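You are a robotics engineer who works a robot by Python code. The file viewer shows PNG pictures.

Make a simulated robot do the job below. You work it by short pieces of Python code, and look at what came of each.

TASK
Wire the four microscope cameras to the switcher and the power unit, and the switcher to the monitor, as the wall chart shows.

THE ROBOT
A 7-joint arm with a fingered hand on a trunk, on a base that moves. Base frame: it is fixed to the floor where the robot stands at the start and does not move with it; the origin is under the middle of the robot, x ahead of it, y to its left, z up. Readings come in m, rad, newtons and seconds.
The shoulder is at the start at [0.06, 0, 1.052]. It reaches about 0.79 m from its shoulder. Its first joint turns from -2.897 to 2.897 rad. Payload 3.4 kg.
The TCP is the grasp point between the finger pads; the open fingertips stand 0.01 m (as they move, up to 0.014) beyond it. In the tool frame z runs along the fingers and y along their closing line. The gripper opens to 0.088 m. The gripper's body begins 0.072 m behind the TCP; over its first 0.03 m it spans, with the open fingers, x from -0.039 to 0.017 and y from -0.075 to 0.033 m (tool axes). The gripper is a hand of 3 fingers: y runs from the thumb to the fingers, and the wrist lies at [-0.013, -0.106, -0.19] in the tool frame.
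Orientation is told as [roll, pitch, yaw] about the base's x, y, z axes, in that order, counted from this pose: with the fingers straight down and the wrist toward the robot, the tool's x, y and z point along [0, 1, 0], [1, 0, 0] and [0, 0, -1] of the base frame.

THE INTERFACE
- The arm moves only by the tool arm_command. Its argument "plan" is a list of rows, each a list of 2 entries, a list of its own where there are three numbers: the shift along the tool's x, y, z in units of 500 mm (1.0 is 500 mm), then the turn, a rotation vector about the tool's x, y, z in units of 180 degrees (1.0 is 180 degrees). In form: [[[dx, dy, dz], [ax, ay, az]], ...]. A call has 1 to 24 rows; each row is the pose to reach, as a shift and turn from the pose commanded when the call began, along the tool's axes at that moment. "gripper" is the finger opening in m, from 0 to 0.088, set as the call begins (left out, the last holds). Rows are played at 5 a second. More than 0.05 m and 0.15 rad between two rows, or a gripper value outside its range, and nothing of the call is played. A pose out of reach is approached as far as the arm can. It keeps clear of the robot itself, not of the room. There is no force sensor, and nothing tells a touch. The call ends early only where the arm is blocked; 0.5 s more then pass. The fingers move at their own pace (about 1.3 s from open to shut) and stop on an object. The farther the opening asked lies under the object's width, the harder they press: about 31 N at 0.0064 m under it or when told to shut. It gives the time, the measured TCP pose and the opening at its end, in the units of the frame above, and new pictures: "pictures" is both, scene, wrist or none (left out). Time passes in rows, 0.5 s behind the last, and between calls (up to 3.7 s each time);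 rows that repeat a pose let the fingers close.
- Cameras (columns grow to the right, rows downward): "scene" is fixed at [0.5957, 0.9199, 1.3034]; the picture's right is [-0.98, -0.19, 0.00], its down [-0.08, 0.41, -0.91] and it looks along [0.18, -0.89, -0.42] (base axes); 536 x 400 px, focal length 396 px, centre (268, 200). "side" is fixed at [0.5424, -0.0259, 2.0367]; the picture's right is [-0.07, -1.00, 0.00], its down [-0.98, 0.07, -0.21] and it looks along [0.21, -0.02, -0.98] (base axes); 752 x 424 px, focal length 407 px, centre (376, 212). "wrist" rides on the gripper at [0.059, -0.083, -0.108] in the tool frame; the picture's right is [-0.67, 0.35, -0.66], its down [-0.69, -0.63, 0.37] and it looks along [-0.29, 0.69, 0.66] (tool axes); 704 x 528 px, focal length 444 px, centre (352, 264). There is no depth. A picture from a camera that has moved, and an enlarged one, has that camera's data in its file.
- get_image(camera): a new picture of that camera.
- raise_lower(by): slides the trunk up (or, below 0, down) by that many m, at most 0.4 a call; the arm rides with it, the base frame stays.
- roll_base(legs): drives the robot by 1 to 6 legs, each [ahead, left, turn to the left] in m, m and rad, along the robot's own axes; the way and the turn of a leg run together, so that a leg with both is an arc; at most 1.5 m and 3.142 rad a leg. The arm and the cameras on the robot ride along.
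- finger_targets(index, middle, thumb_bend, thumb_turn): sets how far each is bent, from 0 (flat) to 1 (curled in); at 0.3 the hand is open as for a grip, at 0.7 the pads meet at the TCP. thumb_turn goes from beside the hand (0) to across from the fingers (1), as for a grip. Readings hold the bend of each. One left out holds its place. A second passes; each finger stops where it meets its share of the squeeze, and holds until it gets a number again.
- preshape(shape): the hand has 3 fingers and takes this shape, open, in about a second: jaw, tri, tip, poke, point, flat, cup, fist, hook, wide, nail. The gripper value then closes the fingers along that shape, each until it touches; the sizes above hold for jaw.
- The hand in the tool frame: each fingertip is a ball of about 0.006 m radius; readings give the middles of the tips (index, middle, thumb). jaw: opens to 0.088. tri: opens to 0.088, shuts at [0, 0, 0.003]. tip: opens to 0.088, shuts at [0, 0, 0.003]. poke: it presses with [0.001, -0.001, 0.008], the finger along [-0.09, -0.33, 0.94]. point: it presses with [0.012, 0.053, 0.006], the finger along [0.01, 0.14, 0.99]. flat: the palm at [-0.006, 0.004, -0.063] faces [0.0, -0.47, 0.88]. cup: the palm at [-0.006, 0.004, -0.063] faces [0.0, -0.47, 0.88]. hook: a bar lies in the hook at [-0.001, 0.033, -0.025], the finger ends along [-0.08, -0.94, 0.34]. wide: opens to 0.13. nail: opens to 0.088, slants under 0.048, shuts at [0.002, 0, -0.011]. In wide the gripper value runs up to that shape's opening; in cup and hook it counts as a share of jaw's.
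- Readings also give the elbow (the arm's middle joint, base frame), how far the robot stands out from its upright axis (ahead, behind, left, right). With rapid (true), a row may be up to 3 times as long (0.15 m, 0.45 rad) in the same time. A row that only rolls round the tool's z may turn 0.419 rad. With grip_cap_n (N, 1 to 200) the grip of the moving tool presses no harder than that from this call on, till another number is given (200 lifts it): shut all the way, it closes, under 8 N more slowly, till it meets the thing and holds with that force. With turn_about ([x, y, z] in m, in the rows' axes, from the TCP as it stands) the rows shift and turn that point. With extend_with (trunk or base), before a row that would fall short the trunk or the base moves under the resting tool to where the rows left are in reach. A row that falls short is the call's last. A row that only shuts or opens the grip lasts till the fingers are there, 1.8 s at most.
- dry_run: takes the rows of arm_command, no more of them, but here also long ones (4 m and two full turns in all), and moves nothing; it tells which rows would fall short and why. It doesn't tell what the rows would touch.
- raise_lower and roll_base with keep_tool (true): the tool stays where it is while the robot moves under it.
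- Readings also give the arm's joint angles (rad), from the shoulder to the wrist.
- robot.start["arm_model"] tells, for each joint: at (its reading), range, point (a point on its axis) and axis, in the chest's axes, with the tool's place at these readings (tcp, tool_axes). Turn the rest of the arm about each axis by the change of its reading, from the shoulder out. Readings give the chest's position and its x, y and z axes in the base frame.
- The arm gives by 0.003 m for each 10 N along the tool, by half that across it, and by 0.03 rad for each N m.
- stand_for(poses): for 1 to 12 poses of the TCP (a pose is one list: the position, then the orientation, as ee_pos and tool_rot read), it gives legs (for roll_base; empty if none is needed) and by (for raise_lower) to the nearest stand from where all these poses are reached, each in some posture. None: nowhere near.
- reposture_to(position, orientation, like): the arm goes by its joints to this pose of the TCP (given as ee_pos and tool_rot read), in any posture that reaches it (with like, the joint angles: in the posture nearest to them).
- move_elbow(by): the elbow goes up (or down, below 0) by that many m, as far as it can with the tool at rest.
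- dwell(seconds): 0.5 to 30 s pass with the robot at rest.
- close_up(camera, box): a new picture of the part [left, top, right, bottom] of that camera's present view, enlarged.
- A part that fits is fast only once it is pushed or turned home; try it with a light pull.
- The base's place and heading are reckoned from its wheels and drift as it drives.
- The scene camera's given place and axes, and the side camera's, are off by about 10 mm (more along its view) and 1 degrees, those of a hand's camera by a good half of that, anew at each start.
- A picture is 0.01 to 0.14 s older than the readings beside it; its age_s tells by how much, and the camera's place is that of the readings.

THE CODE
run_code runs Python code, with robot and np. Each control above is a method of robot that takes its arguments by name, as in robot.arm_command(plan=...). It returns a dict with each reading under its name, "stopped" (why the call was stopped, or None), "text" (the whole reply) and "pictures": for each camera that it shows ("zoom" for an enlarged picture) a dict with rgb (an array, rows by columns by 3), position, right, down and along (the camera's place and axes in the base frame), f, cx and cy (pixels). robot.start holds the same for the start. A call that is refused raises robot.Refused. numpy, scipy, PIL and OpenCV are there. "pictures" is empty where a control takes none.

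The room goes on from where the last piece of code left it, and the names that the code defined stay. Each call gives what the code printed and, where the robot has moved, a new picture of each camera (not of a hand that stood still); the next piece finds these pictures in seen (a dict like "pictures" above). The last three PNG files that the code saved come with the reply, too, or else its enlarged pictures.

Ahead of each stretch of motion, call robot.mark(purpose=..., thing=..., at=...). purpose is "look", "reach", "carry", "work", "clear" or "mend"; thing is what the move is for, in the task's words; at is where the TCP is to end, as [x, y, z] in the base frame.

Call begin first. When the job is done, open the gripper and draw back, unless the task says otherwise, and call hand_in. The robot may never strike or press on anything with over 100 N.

Request:
begin()

```text
The code runs in /workdir/runs/start0.
time_s: 0.0
ee_pos: [0.4652, 0.0228, 1.1344]
tool_rot: [-0.001, 0.001, -0.001]
width: 0.0877
shape: jaw
bend: [0.3, 0.3, 0.3, 0.97]
fingertips: [[0.0053, 0.0489, 0.002], [-0.0087, 0.0504, 0.0031], [-0.0001, -0.0505, 0.0014]]
joint angles: [0.061, -0.182, 0.079, 1.831, 0.002, 0.845, 0.021]
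elbow: [0.0453, 0.0028, 1.3137]
trunk travel left (down, up): [-0.525, 0.065]
robot x, y, heading: [-0.0006, -0.0001, -0.002]
stands out: [0.528, 0.245, 0.238, 0.237]
chest position: [-0.0003, 0.0017, 1.0515]
chest axes: [[1.0, 0.0, 0.0005], [0.0, 1.0, -0.0006], [-0.0005, 0.0006, 1.0]]
at 0 s; pictures: scene, wrist, side
```

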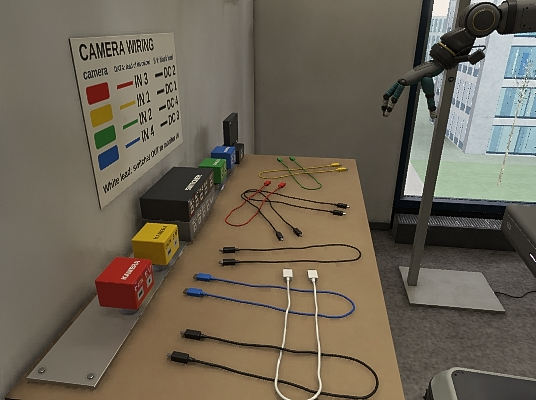

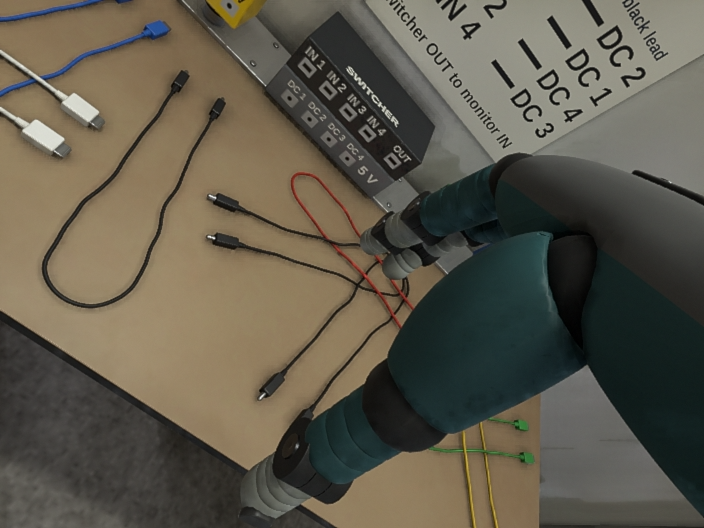

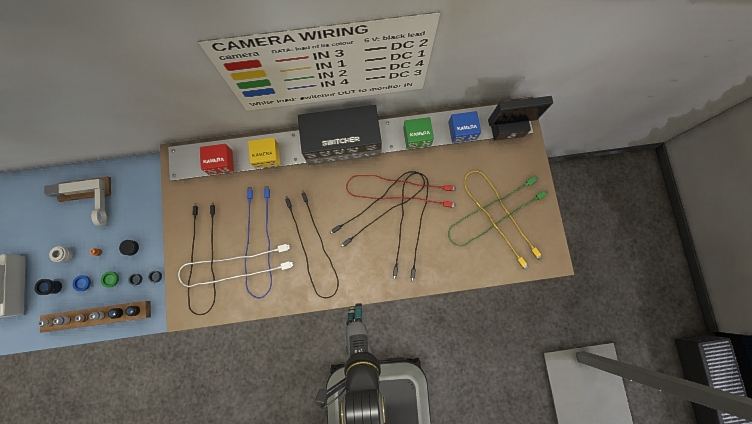

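```python
import json
print({k:v for k,v in robot.start.items() if k not in('pictures','text')})
from PIL import Image
def sv(p,name):
    Image.fromarray(np.asarray(p['rgb']).astype(np.uint8)).save(name)
r=robot.close_up(camera='side',box=[185,0,455,120]); sv(r['pictures']['zoom'],'a.png'); print(r['text'])
r=robot.close_up(camera='side',box=[160,90,400,200]); sv(r['pictures']['zoom'],'b.png')
r=robot.close_up(camera='side',box=[370,80,570,180]); sv(r['pictures']['zoom'],'c.png')
print({k:(v if k!='rgb' else v.shape) for k,v in r['pictures']['zoom'].items()})
```

```text
{'stopped': None, 'time_s': 0.0, 'ee_pos': [0.4652, 0.0228, 1.1344], 'tool_rot': [-0.001, 0.001, -0.001], 'width': 0.0877, 'shape': 'jaw', 'bend': [0.3, 0.3, 0.3, 0.97], 'fingertips': [[0.0053, 0.0489, 0.002], [-0.0087, 0.0504, 0.0031], [-0.0001, -0.0505, 0.0014]], 'joint angles': [0.061, -0.182, 0.079, 1.831, 0.002, 0.845, 0.021], 'elbow': [0.0453, 0.0028, 1.3137], 'trunk travel left (down, up)': [-0.525, 0.065], 'robot x, y, heading': [-0.0006, -0.0001, -0.002], 'stands out': [0.528, 0.245, 0.238, 0.237], 'chest position': [-0.0003, 0.0017, 1.0515], 'chest axes': [[1.0, 0.0, 0.0005], [0.0, 1.0, -0.0006], [-0.0005, 0.0006, 1.0]], 'arm_model': {'at': [0.06091, -0.18117, 0.07924, 1.83085, 0.0014, 0.84561, 0.02129], 'range': [[-2.86234, 2.86234], [-1.46608, 2.05949], [-2.56563, 2.56563], [0.03491, 2.56563], [-2.86234, 2.86234], [-2.00713, 2.00713], [-3.00197, 3.00197]], 'point': [[0.0605, -0.0005, -0.1532], [0.0606, -0.0006, 0.0003], [0.0466, 0.0002, 0.0772], [0.0476, 0.0028, 0.2626], [0.1494, 0.0049, 0.2888], [0.3599, 0.0082, 0.2719], [0.402, 0.0083, 0.216]], 'axis': [[-0.0005, 0.0006, -1.0], [0.0608, 0.9981, 0.0005], [-0.1793, 0.0104, 0.9837], [-0.0171, 0.9998, -0.0137], [0.9967, 0.016, -0.0799], [-0.017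, 0.9998, -0.0123], [0.6015, 0.0004, -0.7989]], 'slides': [False, False, False, False, False, False, False], 'tcp': [0.4657, 0.021, 0.0821], 'tool_axes': [[0.0, 1.0, 0.0005], [1.0, 0.0, -0.0004], [-0.0004, 0.0005, -1.0]]}}
2.79 times; it has an f, cx and cy of its own
{'position': array([ 0.5424, -0.0259,  2.0367]), 'right': array([-0.0744, -0.9972,  0.    ]), 'down': array([-0.9753,  0.0728, -0.2085]), 'along': array([ 0.2079, -0.0155, -0.978 ]), 'f': 1530.6, 'cx': 22.6, 'cy': 520.3, 'age_s': 0.095, 'rgb': (424, 752, 3)}
at 0 s; pictures: a.png, b.png, c.png
```

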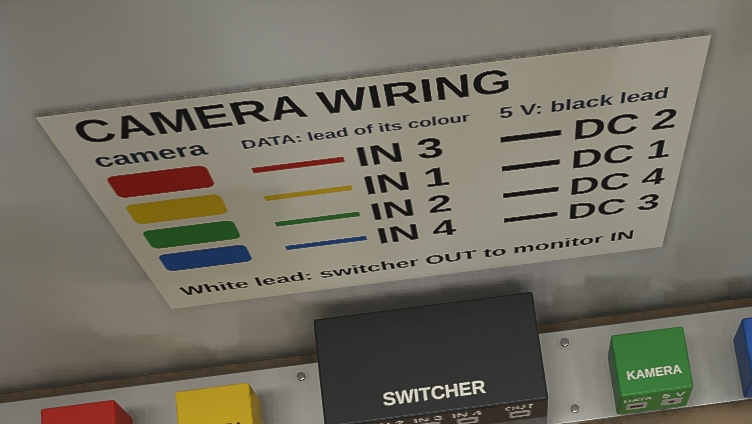

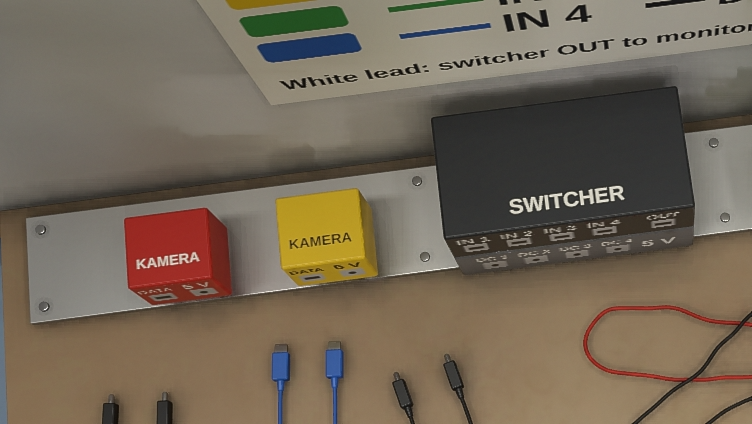

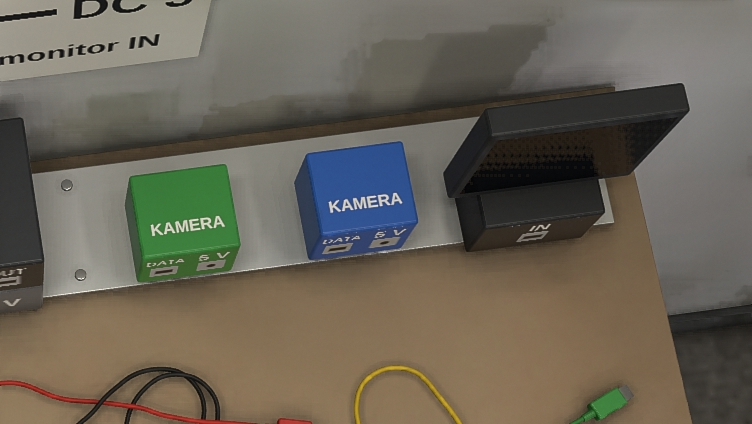

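```python
Z={}
def zoom(cam,box,name):
    r=robot.close_up(camera=cam,box=box); p=r['pictures']['zoom']; sv(p,name+'.png'); Z[name]=p; return p
S0={k:v for k,v in robot.start['pictures'].items()}
zoom('side',[165,175,365,325],'a');zoom('side',[315,160,475,290],'b');zoom('side',[430,160,570,280],'c')
for k in 'abc': print(Z[k]['f'],Z[k]['cx'],Z[k]['cy'],Z[k]['rgb'].shape)
for k,p in S0.items(): print(k,{a:(v if a!='rgb' else v.shape) for a,v in p.items()})
```

```text
1150.7 689.8 104.6 (424, 752, 3)
1327.7 314.0 169.6 (424, 752, 3)
1438.3 -62.1 183.7 (424, 752, 3)
scene {'position': array([0.5957, 0.9199, 1.3034]), 'right': array([-0.9811, -0.1933,  0.    ]), 'down': array([-0.0816,  0.4141, -0.9065]), 'along': array([ 0.1752, -0.8894, -0.4221]), 'f': 396.2, 'cx': 268.0, 'cy': 200.0, 'age_s': 0.096, 'rgb': (400, 536, 3)}
wrist {'position': array([0.382 , 0.0829, 1.2413]), 'right': array([ 0.3484, -0.6707,  0.6547]), 'down': array([-0.6298, -0.6849, -0.3664]), 'along': array([ 0.6942, -0.2847, -0.6611]), 'f': 443.6, 'cx': 352.0, 'cy': 264.0, 'age_s': 0.109, 'rgb': (528, 704, 3)}
side {'position': array([ 0.5424, -0.0259,  2.0367]), 'right': array([-0.0744, -0.9972,  0.    ]), 'down': array([-0.9753,  0.0728, -0.2085]), 'along': array([ 0.2079, -0.0155, -0.978 ]), 'f': 407.1, 'cx': 376.0, 'cy': 212.0, 'age_s': 0.095, 'rgb': (424, 752, 3)}
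at 0 s; pictures: a.png, b.png, c.png
```

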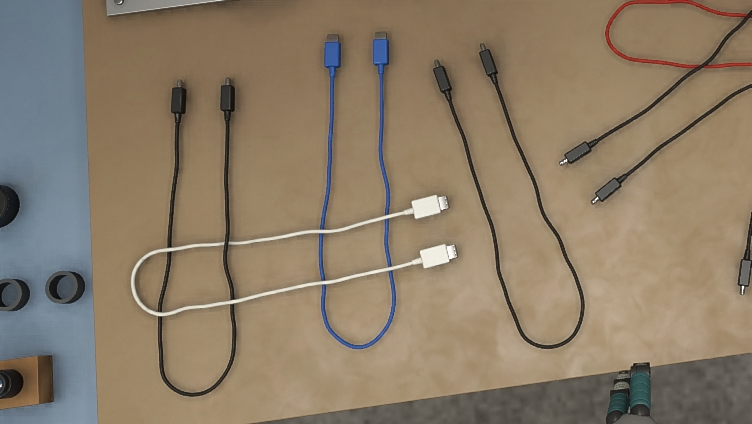

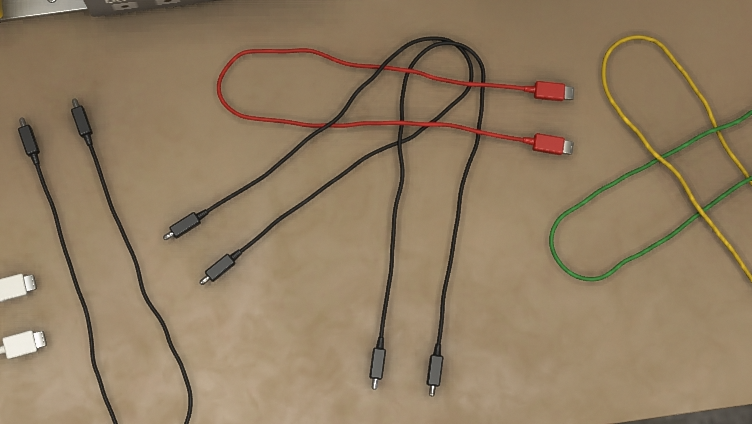

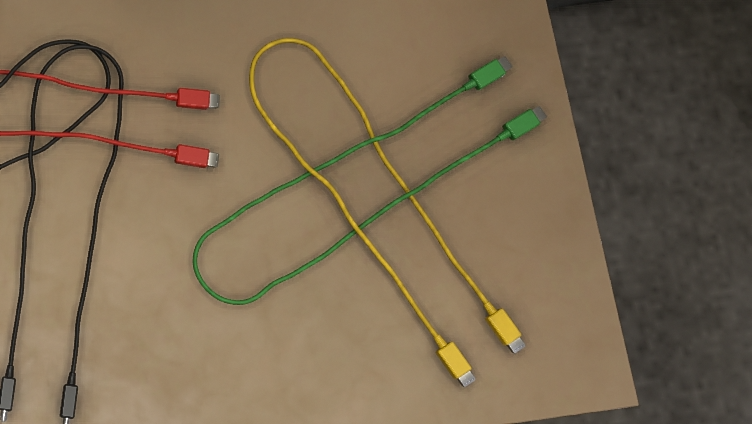

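```python
zoom('wrist',[270,20,430,200],'d');zoom('wrist',[0,0,240,180],'e');zoom('scene',[85,215,215,315],'f')
```

```text
at 0 s; pictures: d.png, e.png, f.png
```

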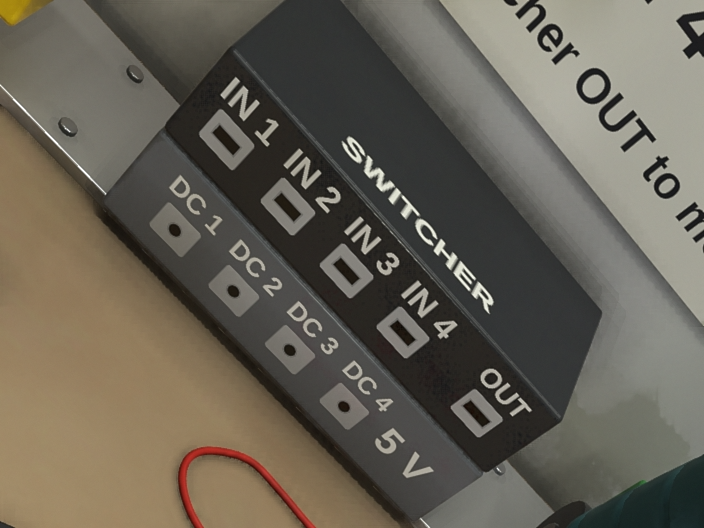

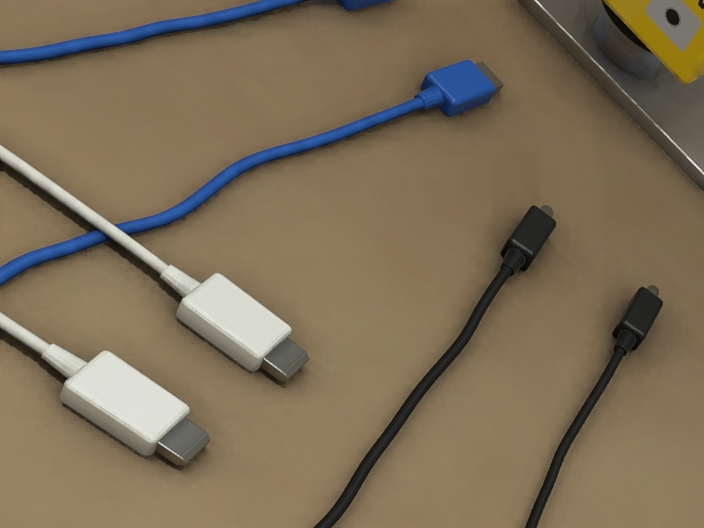

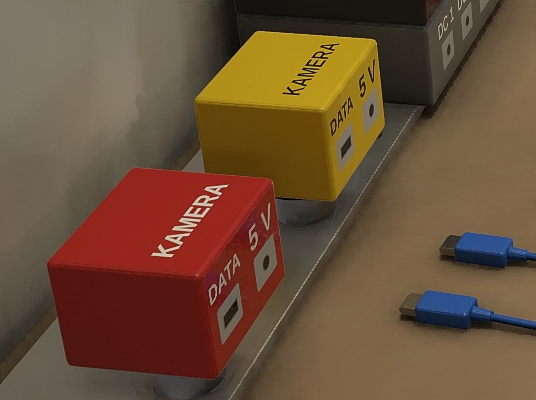

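```python
def ray(p,u,v):
    d=np.array(p['along'])+np.array(p['right'])*(u-p['cx'])/p['f']+np.array(p['down'])*(v-p['cy'])/p['f']
    return np.array(p['position'],float),d/np.linalg.norm(d)
def tri(obs):
    A=np.zeros((3,3));b=np.zeros(3);rs=[]
    for p,u,v in obs:
        o,d=ray(p,u,v);M=np.eye(3)-np.outer(d,d);A+=M;b+=M@o;rs.append((o,M))
    x=np.linalg.solve(A,b)
    return x,[round(float(np.linalg.norm(M@(x-o))),4) for o,M in rs]
def proj(p,X):
    d=np.array(X)-p['position'];z=d@p['along']
    return np.array([p['cx']+p['f']*(d@p['right'])/z,p['cy']+p['f']*(d@p['down'])/z])
def onz(p,u,v,z):
    o,d=ray(p,u,v);return o+d*(z-o[2])/d[2]
np.set_printoptions(precision=4,suppress=True,linewidth=170)
print('white1',tri([(Z['a'],427,207),(Z['e'],237,312),(S0['scene'],287,272)]))
print('white2',tri([(Z['a'],435,256),(Z['e'],126,392),(S0['scene'],312,273)]))
print('blue2',tri([(Z['a'],381,52),(Z['e'],458,83),(Z['f'],485,244)]))
print('blk',tri([(Z['a'],442,78),(Z['e'],530,232),(S0['scene'],229,262)]))
zoom('side',[290,125,390,175],'g');zoom('scene',[130,150,230,250],'h');zoom('scene',[190,105,270,195],'i')
```

```text
white1 (array([0.6991, 0.2441, 0.8231]), [0.012, 0.0043, 0.0104])
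white2 (array([0.6472, 0.2377, 0.8226]), [0.0119, 0.0045, 0.0097])
blue2 (array([0.8682, 0.287 , 0.8218]), [0.0154, 0.0042, 0.0146])
blk (array([0.8353, 0.2228, 0.8194]), [0.0151, 0.004, 0.0159])
at 0 s; pictures: g.png, h.png, i.png
```

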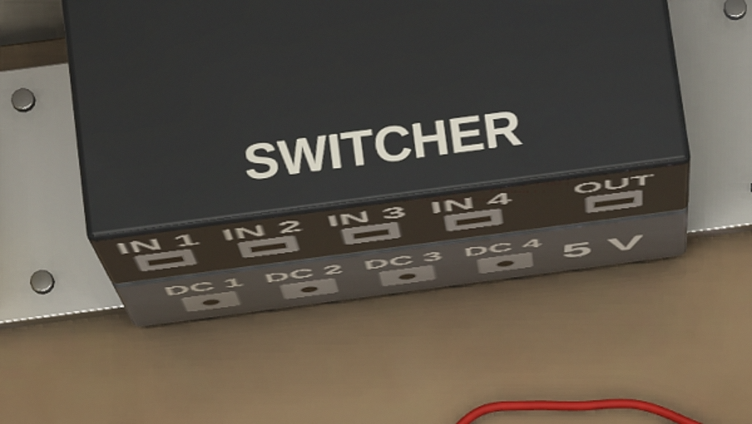

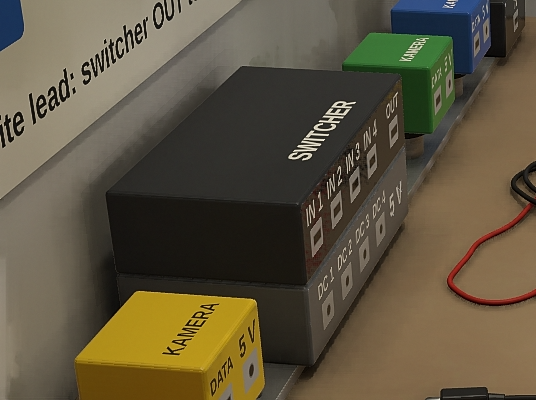

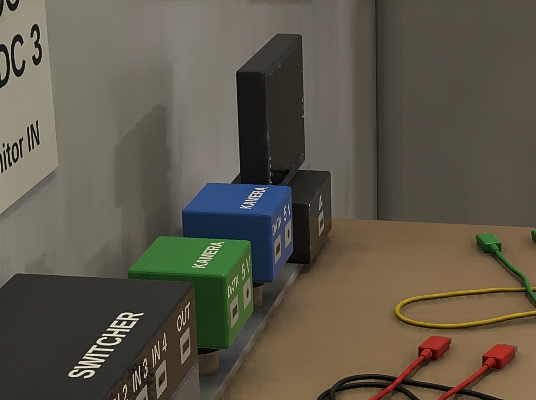

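```python
import time, os, sys
print(os.cpu_count(), sys.version)
import scipy,cv2; print(scipy.__version__,cv2.__version__)
zoom('wrist',[5,85,122,173],'w1');zoom('wrist',[195,175,312,263],'w2');zoom('scene',[370,0,536,135],'s1')
print([m for m in dir(robot) if not m.startswith('_')])
```

```text
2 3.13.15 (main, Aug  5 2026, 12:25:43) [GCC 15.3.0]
1.16.1 4.12.0
['Refused', 'start']
at 0 s; pictures: w1.png, w2.png, s1.png
```

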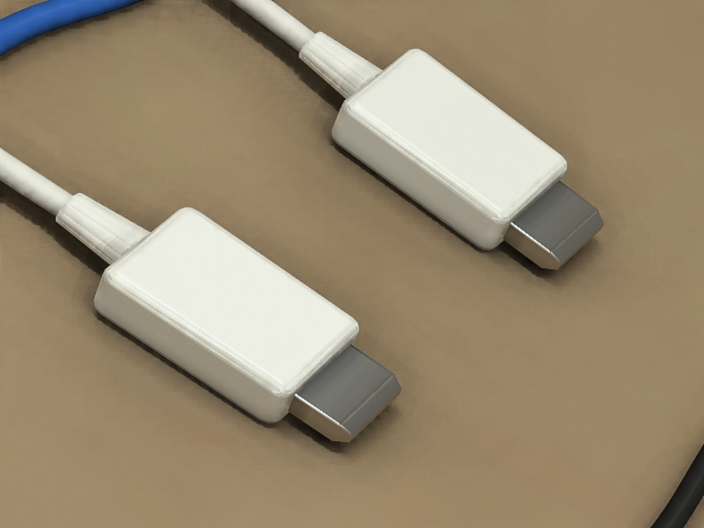

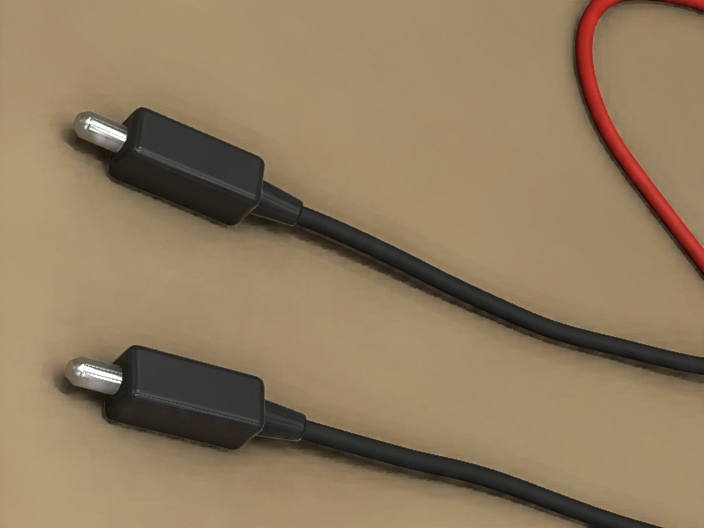

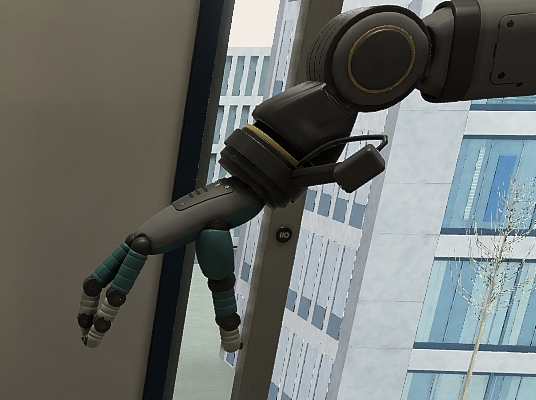

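```python
import pickle
SZ={'wrist':(704,528),'side':(752,424),'scene':(536,400)}
def hires(cam,box,k=6):
    """mosaic of k-times enlargements; returns a picture dict"""
    W,H=SZ[cam]; tw,th=W/k,H/k
    l,t,r,b=box; l=max(0,l);t=max(0,t);r=min(W,r);b=min(H,b)
    base=robot.get_image(camera=cam)['pictures'][cam]
    F=base['f']*k; CX=(base['cx']-l)*k; CY=(base['cy']-t)*k
    ow,oh=int(round((r-l)*k)),int(round((b-t)*k))
    out=np.zeros((oh,ow,3),np.float32);wt=np.zeros((oh,ow),np.float32)
    nx=int(np.ceil((r-l-tw)/(tw-3)))+1 if r-l>tw else 1; ny=int(np.ceil((b-t-th)/(th-3)))+1 if b-t>th else 1
    for y in (np.linspace(t,b-th,ny) if ny>1 else [min(t,H-th)]):
        for x in (np.linspace(l,r-tw,nx) if nx>1 else [min(l,W-tw)]):
            p=robot.close_up(camera=cam,box=[float(x),float(y),float(x+tw),float(y+th)])['pictures']['zoom']
            s=F/p['f']
            M=np.array([[s,0,CX-s*p['cx']+0.5*s-0.5],[0,s,CY-s*p['cy']+0.5*s-0.5]])
            h,w=p['rgb'].shape[:2]
            ww=np.minimum.outer(np.minimum(np.arange(h)+1,h-np.arange(h)),np.minimum(np.arange(w)+1,w-np.arange(w))).clip(0,10).astype(np.float32)
            a=cv2.warpAffine(p['rgb'].astype(np.float32),M,(ow,oh),borderMode=cv2.BORDER_REPLICATE);m=cv2.warpAffine(ww,M,(ow,oh))
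            out+=a*m[...,None];wt+=m
    q=dict(base);q.update(rgb=(out/np.maximum(wt,1e-6)[...,None]).round().astype(np.uint8),f=F,cx=CX,cy=CY,cam=cam)
    return q
t0=time.time()
p=robot.close_up(camera='side',box=[300.3,130.2,300.3+752/6,130.2+424/6])['pictures']['zoom'];print(p['f'],p['cx'],p['cy'],p['rgb'].shape,time.time()-t0)
Hs=hires('side',[160,90,580,330]);print(time.time()-t0)
Hw=hires('wrist',[0,0,560,480]);print(time.time()-t0)
Hc=hires('scene',[20,105,400,400]);print(time.time()-t0)
pickle.dump((Hs,Hw,Hc),open('start_hi.pkl','wb'))
def show(p,box=None,name='v',s=1.0,grid=0,pts=None,lines=None):
    im=p['rgb'];
    if box is None: box=[0,0,im.shape[1],im.shape[0]]
    l,t,r,b=[int(v) for v in box]; l=max(l,0);t=max(t,0)
    c=np.ascontiguousarray(im[t:b,l:r]); c=cv2.resize(c,None,fx=s,fy=s,interpolation=cv2.INTER_AREA if s<1 else cv2.INTER_CUBIC)
    if grid:
        for x in range((l//grid+1)*grid,r,grid): cv2.line(c,(int((x-l)*s),0),(int((x-l)*s),8),(0,255,255),1);cv2.putText(c,str(x),(int((x-l)*s)-12,20),0,0.35,(0,255,255),1)
        for y in range((t//grid+1)*grid,b,grid): cv2.line(c,(0,int((y-t)*s)),(8,int((y-t)*s)),(0,255,255),1);cv2.putText(c,str(y),(10,int((y-t)*s)+4),0,0.35,(0,255,255),1)
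    f=lambda q:(int(round(((q[0]-l)*s-0.5)*16)),int(round(((q[1]-t)*s-0.5)*16)))
    for q in (lines if lines is not None else []):
        cv2.line(c,f(q[0]),f(q[1]),(255,0,255),1,cv2.LINE_AA,4)
    for q in (pts if pts is not None else []):
        cv2.circle(c,f(q),20,(0,255,0),-1,cv2.LINE_AA,4)
    Image.fromarray(c).save(name+'.png')
show(Hs,None,'a',0.5,200);show(Hw,None,'b',0.33,200);show(Hc,None,'c',0.5,200)
```

```text
2441.3 454.3 490.6 (424, 752, 3) 0.5849132537841797
12.867314577102661
47.27197504043579
63.39406371116638
at 0 s; pictures: a.png, b.png, c.png
```

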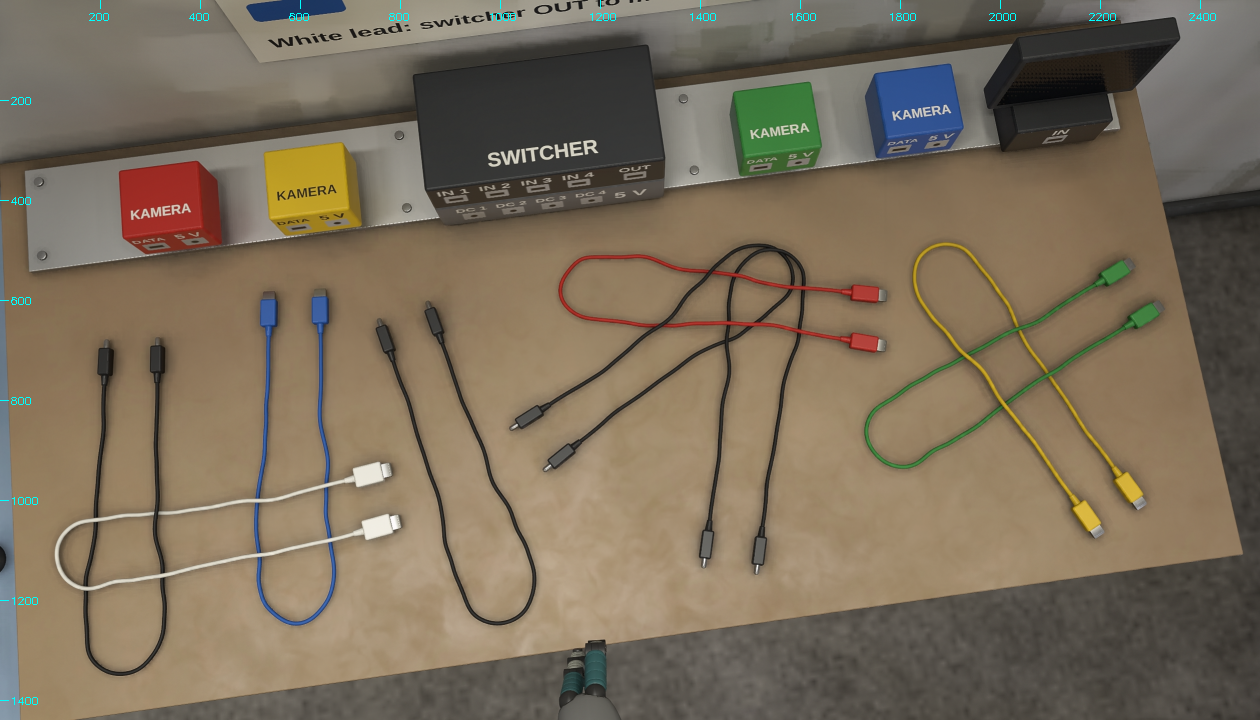

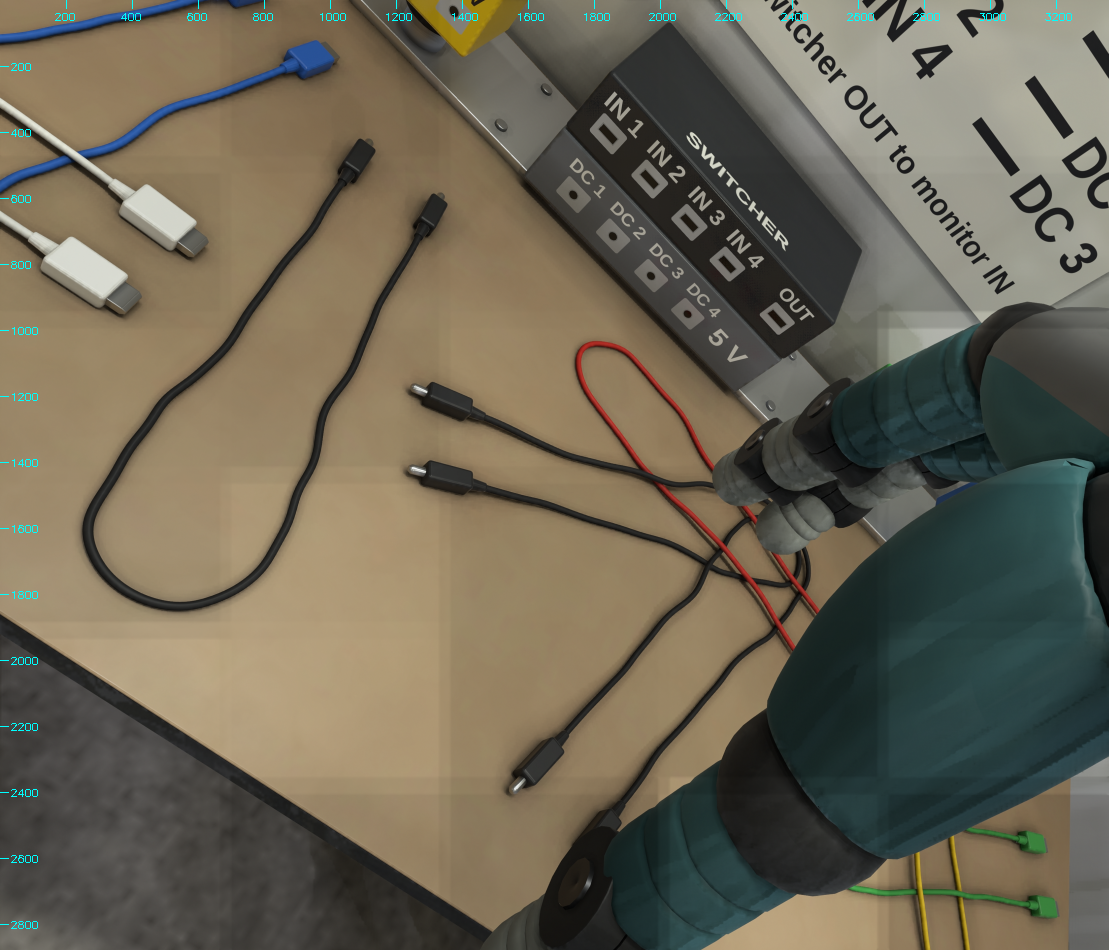

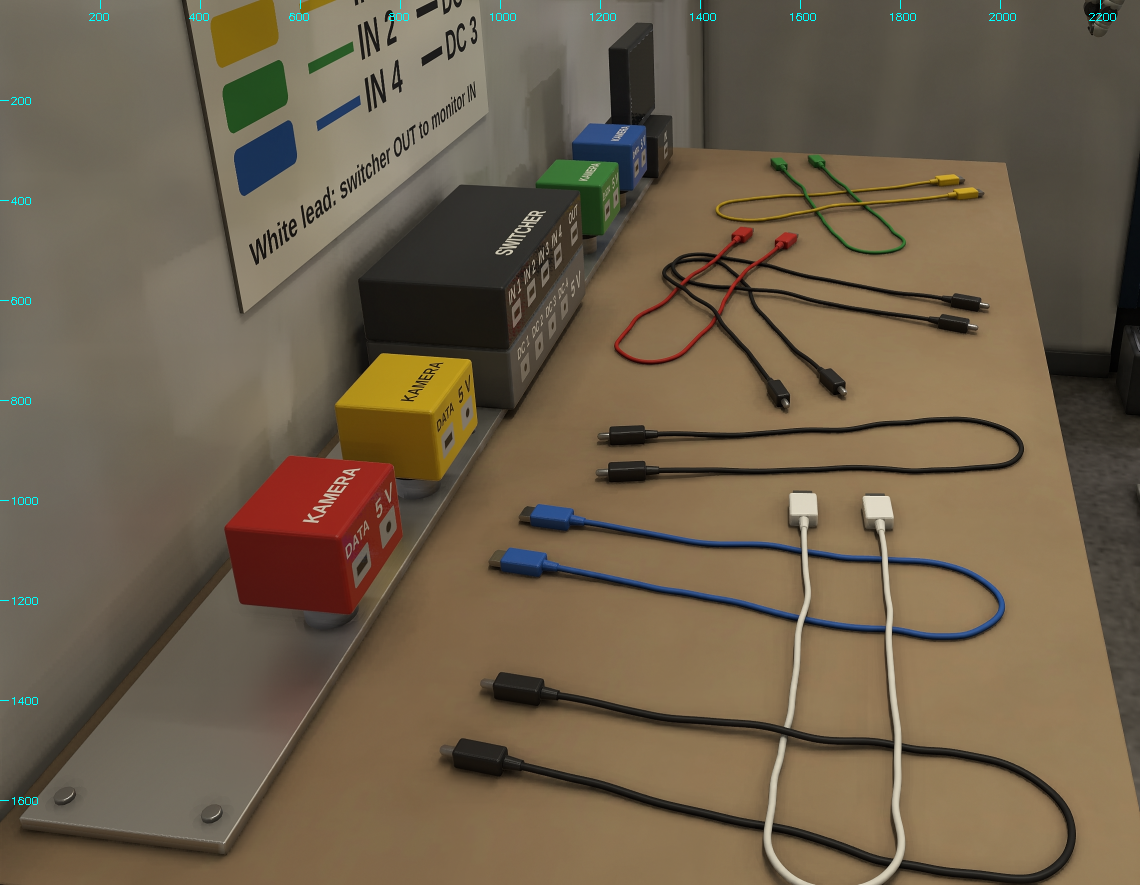

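```python
def blob(p,u,v,r,dark=True):
    im=p['rgb'].astype(np.float32).mean(2) if 'g' not in p else p['g']
    u0,v0=int(u-r),int(v-r); c=cv2.GaussianBlur(im[v0:v0+2*r+1,u0:u0+2*r+1],(0,0),0.7)
    k=max(2,r//4); sub=c[r-k:r+k+1,r-k:r+k+1]; iy,ix=np.unravel_index(sub.argmin(),sub.shape); iy+=r-k;ix+=r-k
    lo=c[iy,ix]; hi=np.percentile(c,88); 
    up=cv2.resize(c,None,fx=4,fy=4,interpolation=cv2.INTER_CUBIC)
    n,lab=cv2.connectedComponents((up<(lo+hi)/2).astype(np.uint8)); m=lab==lab[iy*4+2,ix*4+2]
    ys,xs=np.nonzero(m); ok=not(m[0].any() or m[-1].any() or m[:,0].any() or m[:,-1].any())
    return np.array([u0+(xs.mean()+0.5)/4,v0+(ys.mean()+0.5)/4]),m.sum()/16,ok
for H in (Hs,Hw,Hc): H['g']=H['rgb'].astype(np.float32).mean(2)
sg={'IN1':(911,398),'IN2':(994,387),'IN3':(1076,376),'IN4':(1158,365),'OUT':(1270,350),'DC1':(947,431),'DC2':(1026,421),'DC3':(1105,410),'DC4':(1184,400),'rD':(310,492),'rV':(390,483),'yD':(595,456),'yV':(674,445),'gD':(1520,335),'gV':(1596,325),'bD':(1799,298),'bV':(1873,289),'MON':(2109,279)}
wg={'IN1':(1842,406),'IN2':(1968,545),'IN3':(2088,673),'IN4':(2203,797),'OUT':(2353,966),'DC1':(1735,590),'DC2':(1857,714),'DC3':(1972,836),'DC4':(2082,951),'yV':(1375,30)}
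cg={'IN1':(1033,629),'IN2':(1063,583),'IN3':(1091,543),'IN4':(1117,510),'OUT':(1147,467),'DC1':(1050,736),'DC2':(1078,688),'DC3':(1104,649),'DC4':(1128,612),'rD':(724,1136),'rV':(777,1053),'yD':(897,878),'yV':(935,824),'gD':(1214,423),'gV':(1233,403),'bD':(1273,330),'bV':(1285,312),'MON':(1330,290)}
OB={}
for nm,H,g,r in(('s',Hs,sg,20),('w',Hw,wg,45),('c',Hc,cg,20)):
    OB[nm]={}
    for k,(u,v) in g.items():
        try:
            q,a,ok=blob(H,u,v,min(r,v-1)); print(nm,k,q.round(1),a,ok)
            if ok: OB[nm][k]=q
        except Exception as e: print(nm,k,e)
show(Hs,[200,60,1400,560],'a',1.2,100,pts=OB['s'].values());show(Hc,[1000,200,1400,800],'b',2,50,pts=OB['c'].values());show(Hs,[1350,20,2400,420],'c',1.3,100,pts=OB['s'].values())
```

```text
s IN1 [912.4 398.9] 113.625 True
s IN2 [994.2 388.2] 114.125 True
s IN3 [1076.2  377.5] 112.875 True
s IN4 [1157.9  366.8] 112.75 True
s OUT [1270.   352.2] 128.75 True
s DC1 [948.4 432. ] 44.625 True
s DC2 [1026.8  421.6] 43.1875 True
s DC3 [1105.1  411.4] 42.8125 True
s DC4 [1183.2  401.2] 43.25 True
s rD [312.9 493.6] 111.3125 True
s rV [390.3 483.5] 48.4375 True
s yD [597.7 456.3] 107.8125 True
s yV [674.9 446.3] 46.875 True
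s gD [1521.6  335.3] 105.0 True
s gV [1596.9  325.5] 46.4375 True
s bD [1798.7  299. ] 103.875 True
s bV [1873.6  289.2] 45.1875 True
s MON [2109.9  279.5] 105.9375 True
w IN1 [1843.   406.6] 1422.5625 True
w IN2 [1968.2  543.6] 1334.6875 True
w IN3 [2088.5  675.1] 1242.5625 True
w IN4 [2203.7  801.2] 1156.5 True
w OUT [2354.6  966.2] 1220.4375 True
w DC1 [1737.4  590.8] 516.125 True
w DC2 [1857.4  716. ] 483.125 True
w DC3 [1972.6  836.4] 456.625 True
w DC4 [2083.5  952. ] 425.5 True
w yV [1375.9   35. ] 717.9375 True
c IN1 [1034.1  625.3] 150.5 True
c IN2 [1063.7  584.7] 137.375 True
c IN3 [1091.1  546.8] 113.0 True
c IN4 [1116.7  511.8] 108.75 True
c OUT [1149.2  467.1] 107.8125 True
c DC1 [1051.3  734.9] 60.0625 True
c DC2 [1079.2  691.6] 53.1875 True
c DC3 [1105.4  651.4] 49.0625 True
c DC4 [1129.8  613.7] 44.4375 True
c rD [ 723.9 1131.6] 370.5625 False
c rV [ 777.4 1053.8] 153.3125 True
c yD [897.1 880.6] 240.8125 True
c yV [935.3 825.5] 93.5625 True
c gD [1215.4  420.2] 66.375 True
c gV [1232.5  395.7] 28.4375 True
c bD [1273.7  336. ] 48.1875 True
c bV [1287.8  315.6] 23.25 True
c MON [1327.4  290.5] 1279.125 False
at 0 s; pictures: a.png, b.png, c.png
```

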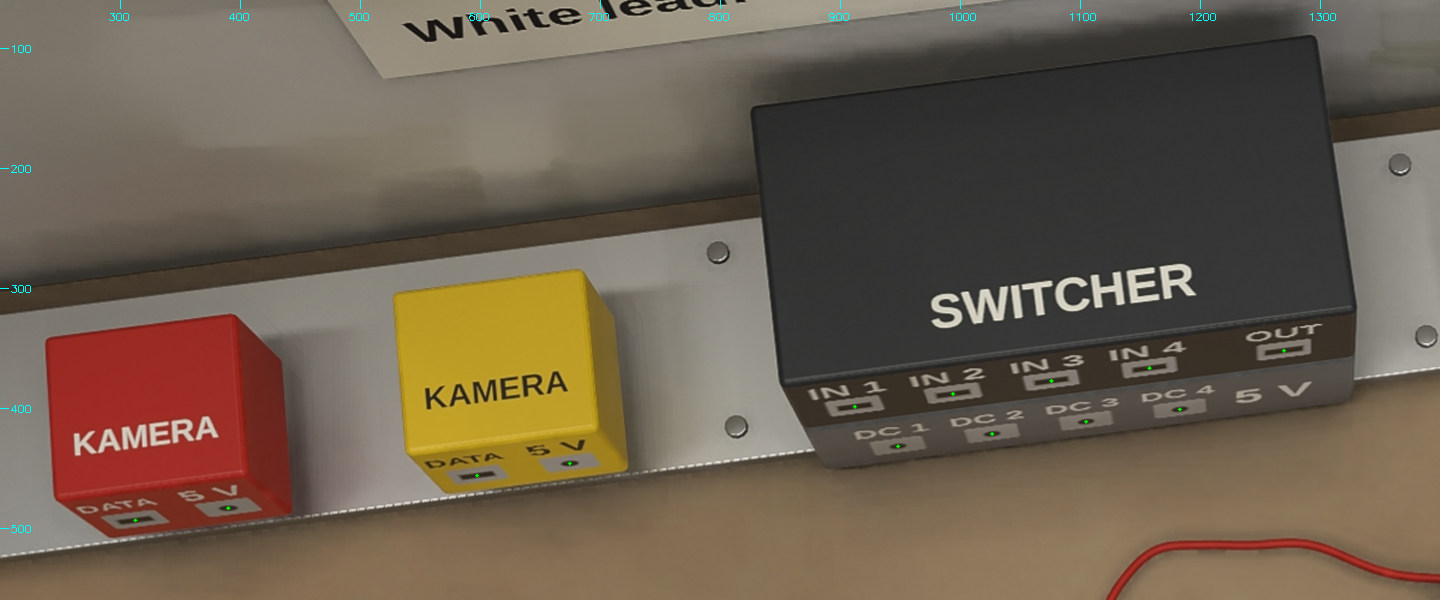

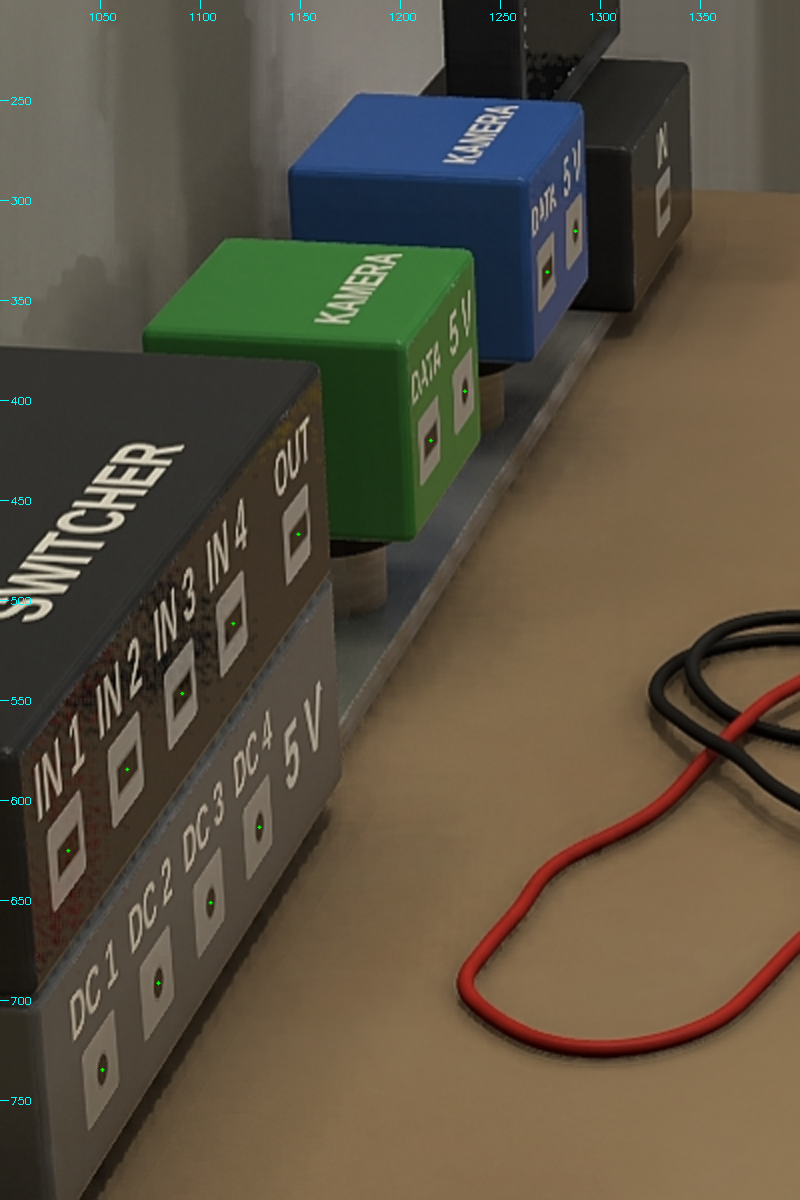

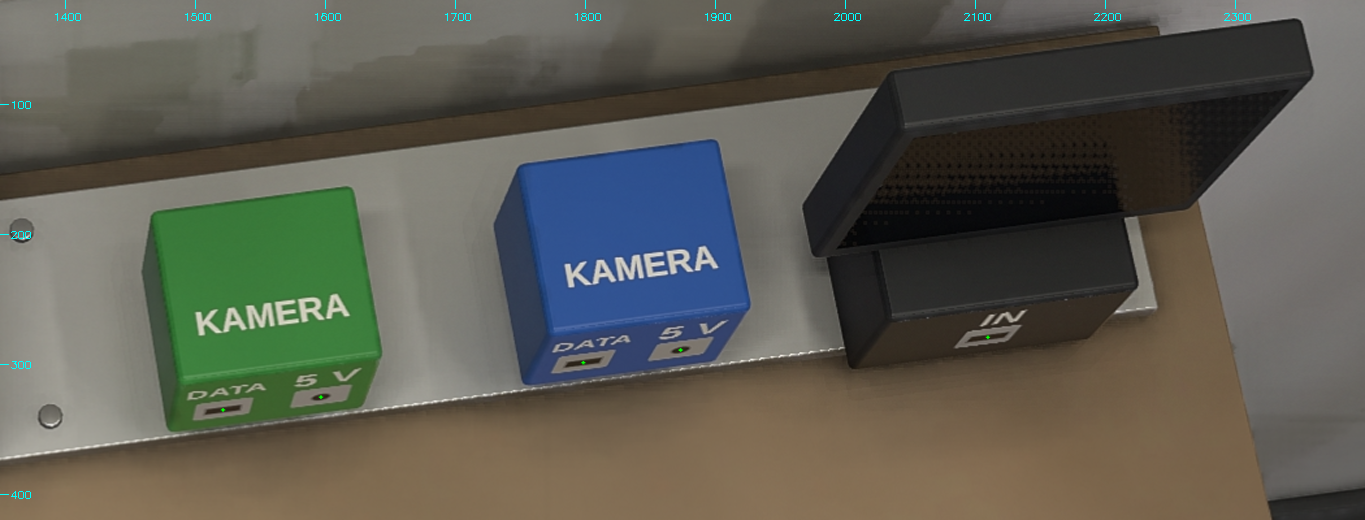

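```python
from scipy.spatial.transform import Rotation as Rot
from scipy.optimize import least_squares
OB['c']['rD']=np.array([723.9,1131.6]);OB['c']['MON']=np.array([1331.6,300.7])
ps={'A1':(105.5,361,106,340),'A2':(157,359,157.5,337),'U1':(268.5,311,269,291),'U2':(320,309,320,289),'B1':(385,338,380,319),'B2':(433,320,428,301),'W1':(369,474,391,470),'W2':(378,526,401,521),'C1':(529,416,510,429),'C2':(561,456,544,471),'D1':(706,545,703,567),'D2':(759,551,757,574),'R1':(866,293,886,295),'R2':(865,342,886,346),'G1':(1113,273,1132,263),'G2':(1143,316,1161,307),'Y1':(1086,516,1099,535),'Y2':(1128,488,1141,507)}
pc={'A1':(480,756),'A2':(519,688),'U1':(524,562),'U2':(552,517),'B1':(627,471),'B2':(627,435),'W1':(803,510),'W2':(877,512),'C1':(778,392),'C2':(831,381),'D1':(954,323),'D2':(967,302),'R1':(742,235),'R2':(786,240),'G1':(779,163),'G2':(817,160),'Y1':(966,193),'Y2':(947,180)}
pw={'U2':(310,61),'B1':(357,159),'B2':(431,214),'W1':(158,217),'W2':(85,272),'C1':(447,400),'C2':(447,477),'D1':(540,762),'G1':(1032,841),'G2':(1043,906)}
def camR(p): 
    R=np.array([p['right'],p['down'],p['along']]).T; U,_,V=np.linalg.svd(R); return U@V
def adj(p,d):
    q=dict(p);R=Rot.from_rotvec(d[3:6]).as_matrix()@camR(p);q.update(position=np.array(p['position'])+d[:3],right=R[:,0],down=R[:,1],along=R[:,2]);return q
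def projN(p,X):
    d=np.asarray(X)-p['position'];z=d@p['along']
    return np.stack([p['cx']+p['f']*(d@p['right'])/z,p['cy']+p['f']*(d@p['down'])/z],-1)
obs=[]
for c in 'swc':
    for k,q in OB[c].items(): obs.append((c,k,q,0.3))
for k,v in ps.items(): obs.append(('s',k,np.array(v[:2])*2+1,2))
for k,v in pc.items(): obs.append(('c',k,np.array(v)*2+1,2))
for k,v in pw.items(): obs.append(('w',k,np.array(v)/0.33+1,4))
HH={'s':Hs,'w':Hw,'c':Hc}
names=sorted({o[1] for o in obs}); X0=np.array([tri([(HH[c],*q) for c,k,q,s in obs if k==n])[0] for n in names])
def res(x):
    C={c:adj(HH[c],x[6*i:6*i+6]) for i,c in enumerate('swc')};X=dict(zip(names,x[19:].reshape(-1,3)))
    r=[(projN(C[c],X[k])-q)/s for c,k,q,s in obs]
    r+=[x[0:3]/0.01,x[3:6]/0.015,x[6:9]/0.005,x[9:12]/0.008,x[12:15]/0.01,x[15:18]/0.015]
    r.append(np.array([(X[k][2]-x[18])/0.001 for k in ps]))
    r.append(np.array([X['rD'][2]-X['bD'][2],X['rV'][2]-X['bV'][2],X['IN1'][2]-X['OUT'][2]])/0.0003)
    return np.concatenate(r)
s=least_squares(res,np.r_[np.zeros(18),0.82,X0.ravel()],x_scale='jac');x=s.x;print(s.cost,x[:18].reshape(3,6),x[18])
XB=dict(zip(names,x[19:].reshape(-1,3)));CB={c:adj(HH[c],x[6*i:6*i+6]) for i,c in enumerate('swc')}
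for n in names: print(n,XB[n],[ (c,(projN(CB[c],XB[n])-q).round(1).tolist()) for c,k,q,_ in obs if k==n])
```

```text
14.488675544518545 [[ 0.0019  0.0044 -0.0118  0.0001  0.0156 -0.0019]
 [-0.0014 -0.0033 -0.     -0.0001 -0.0101  0.0004]
 [ 0.0037  0.0087  0.012  -0.0178  0.0023  0.0012]] 0.8351398506065979
A1 [0.8233 0.4953 0.8355] [('s', [0.6, -0.1]), ('c', [-0.0, 0.4])]
A2 [0.8213 0.4443 0.8356] [('s', [0.7, 0.1]), ('c', [-0.1, 0.5])]
B1 [0.825  0.2182 0.8356] [('s', [-0.2, 1.0]), ('c', [-1.3, -0.1]), ('w', [-0.7, 2.0])]
B2 [0.8395 0.1691 0.8354] [('s', [1.2, 1.5]), ('c', [-1.5, -0.2]), ('w', [-1.4, -0.2])]
C1 [0.7359 0.08   0.8357] [('s', [-0.8, 0.5]), ('c', [-0.1, 1.4]), ('w', [2.4, 1.1])]
C2 [0.695  0.0507 0.8352] [('s', [-0.1, -1.4]), ('c', [1.5, 0.7]), ('w', [0.7, -0.4])]
D1 [ 0.5982 -0.0836  0.8356] [('s', [0.4, -1.4]), ('c', [0.1, 0.1]), ('w', [-1.9, 1.2])]
D2 [ 0.5878 -0.1339  0.8352] [('s', [0.1, 0.3]), ('c', [-0.4, 0.2])]
DC1 [0.9384 0.1209 0.8589] [('s', [0.0, -0.0]), ('w', [0.0, -0.0]), ('c', [0.0, 0.0])]
DC2 [0.9408 0.0816 0.8588] [('s', [0.0, 0.0]), ('w', [0.0, -0.0]), ('c', [0.0, 0.1])]
DC3 [0.9432 0.0424 0.8588] [('s', [0.0, 0.0]), ('w', [0.0, -0.0]), ('c', [0.0, 0.0])]
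DC4 [0.9455 0.0031 0.8589] [('s', [0.1, -0.0]), ('w', [-0.0, -0.0]), ('c', [0.0, 0.0])]
G1 [ 0.8367 -0.5158  0.8354] [('s', [0.1, 0.3]), ('c', [-0.6, 0.8]), ('w', [0.2, 0.4])]
G2 [ 0.7905 -0.5389  0.8353] [('s', [-0.4, -0.1]), ('c', [-0.5, 0.8]), ('w', [1.2, 1.2])]
IN1 [0.9379 0.1307 0.9129] [('s', [-0.1, -0.0]), ('w', [-0.0, 0.1]), ('c', [-0.0, -0.1])]
IN2 [0.9403 0.0914 0.9129] [('s', [0.0, -0.0]), ('w', [-0.0, 0.0]), ('c', [0.0, -0.0])]
IN3 [0.9426 0.0521 0.9129] [('s', [-0.0, 0.0]), ('w', [0.0, 0.0]), ('c', [0.0, 0.0])]
IN4 [0.945  0.0129 0.9129] [('s', [-0.0, -0.0]), ('w', [-0.0, 0.0]), ('c', [-0.0, -0.1])]
MON [ 0.9742 -0.4678  0.8591] [('s', [-0.1, -0.2]), ('c', [0.3, 0.1])]
OUT [ 0.9483 -0.0411  0.9129] [('s', [-0.0, 0.0]), ('w', [-0.0, 0.0]), ('c', [-0.0, -0.0])]
R1 [ 0.8351 -0.2651  0.8345] [('s', [-0.5, 0.5]), ('c', [-0.3, -1.7])]
R2 [ 0.785  -0.2586  0.8348] [('s', [-0.2, 0.4]), ('c', [-0.4, -0.9])]
U1 [0.8609 0.3337 0.8347] [('s', [0.1, 2.7]), ('c', [-1.6, -1.1])]
U2 [0.8598 0.2818 0.8342] [('s', [1.0, 1.4]), ('c', [-0.3, -0.7]), ('w', [0.7, -3.3])]
W1 [0.6909 0.2393 0.8348] [('s', [-1.4, 0.3]), ('c', [-0.0, -0.6]), ('w', [0.7, 0.9])]
W2 [0.6397 0.2321 0.835 ] [('s', [-1.1, 0.4]), ('c', [0.8, 0.4]), ('w', [2.2, -0.3])]
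Y1 [ 0.5971 -0.4532  0.835 ] [('s', [-0.1, 0.3]), ('c', [-0.3, -0.4])]
Y2 [ 0.6211 -0.498   0.8349] [('s', [-0.2, -0.3]), ('c', [0.4, -0.7])]
bD [ 0.9642 -0.3022  0.8902] [('s', [0.0, 0.1]), ('c', [-0.1, 0.0])]
bV [ 0.9663 -0.3394  0.8904] [('s', [0.0, 0.1]), ('c', [-0.1, -0.1])]
gD [ 0.9558 -0.1648  0.8903] [('s', [0.0, 0.0]), ('c', [-0.0, -0.0])]
gV [ 0.958  -0.2021  0.8903] [('s', [0.0, 0.1]), ('c', [-0.1, -0.0])]
rD [0.9201 0.4244 0.8901] [('s', [-0.0, -0.1]), ('c', [0.0, -0.0])]
rV [0.9222 0.387  0.8905] [('s', [0.0, -0.0]), ('c', [0.0, 0.0])]
yD [0.9283 0.2869 0.8904] [('s', [-0.0, -0.0]), ('c', [0.0, 0.0])]
yV [0.9306 0.2495 0.8904] [('s', [0.1, -0.0]), ('w', [-0.0, -0.0]), ('c', [0.0, 0.0])]
at 0 s; pictures: none, as the robot has not moved
```

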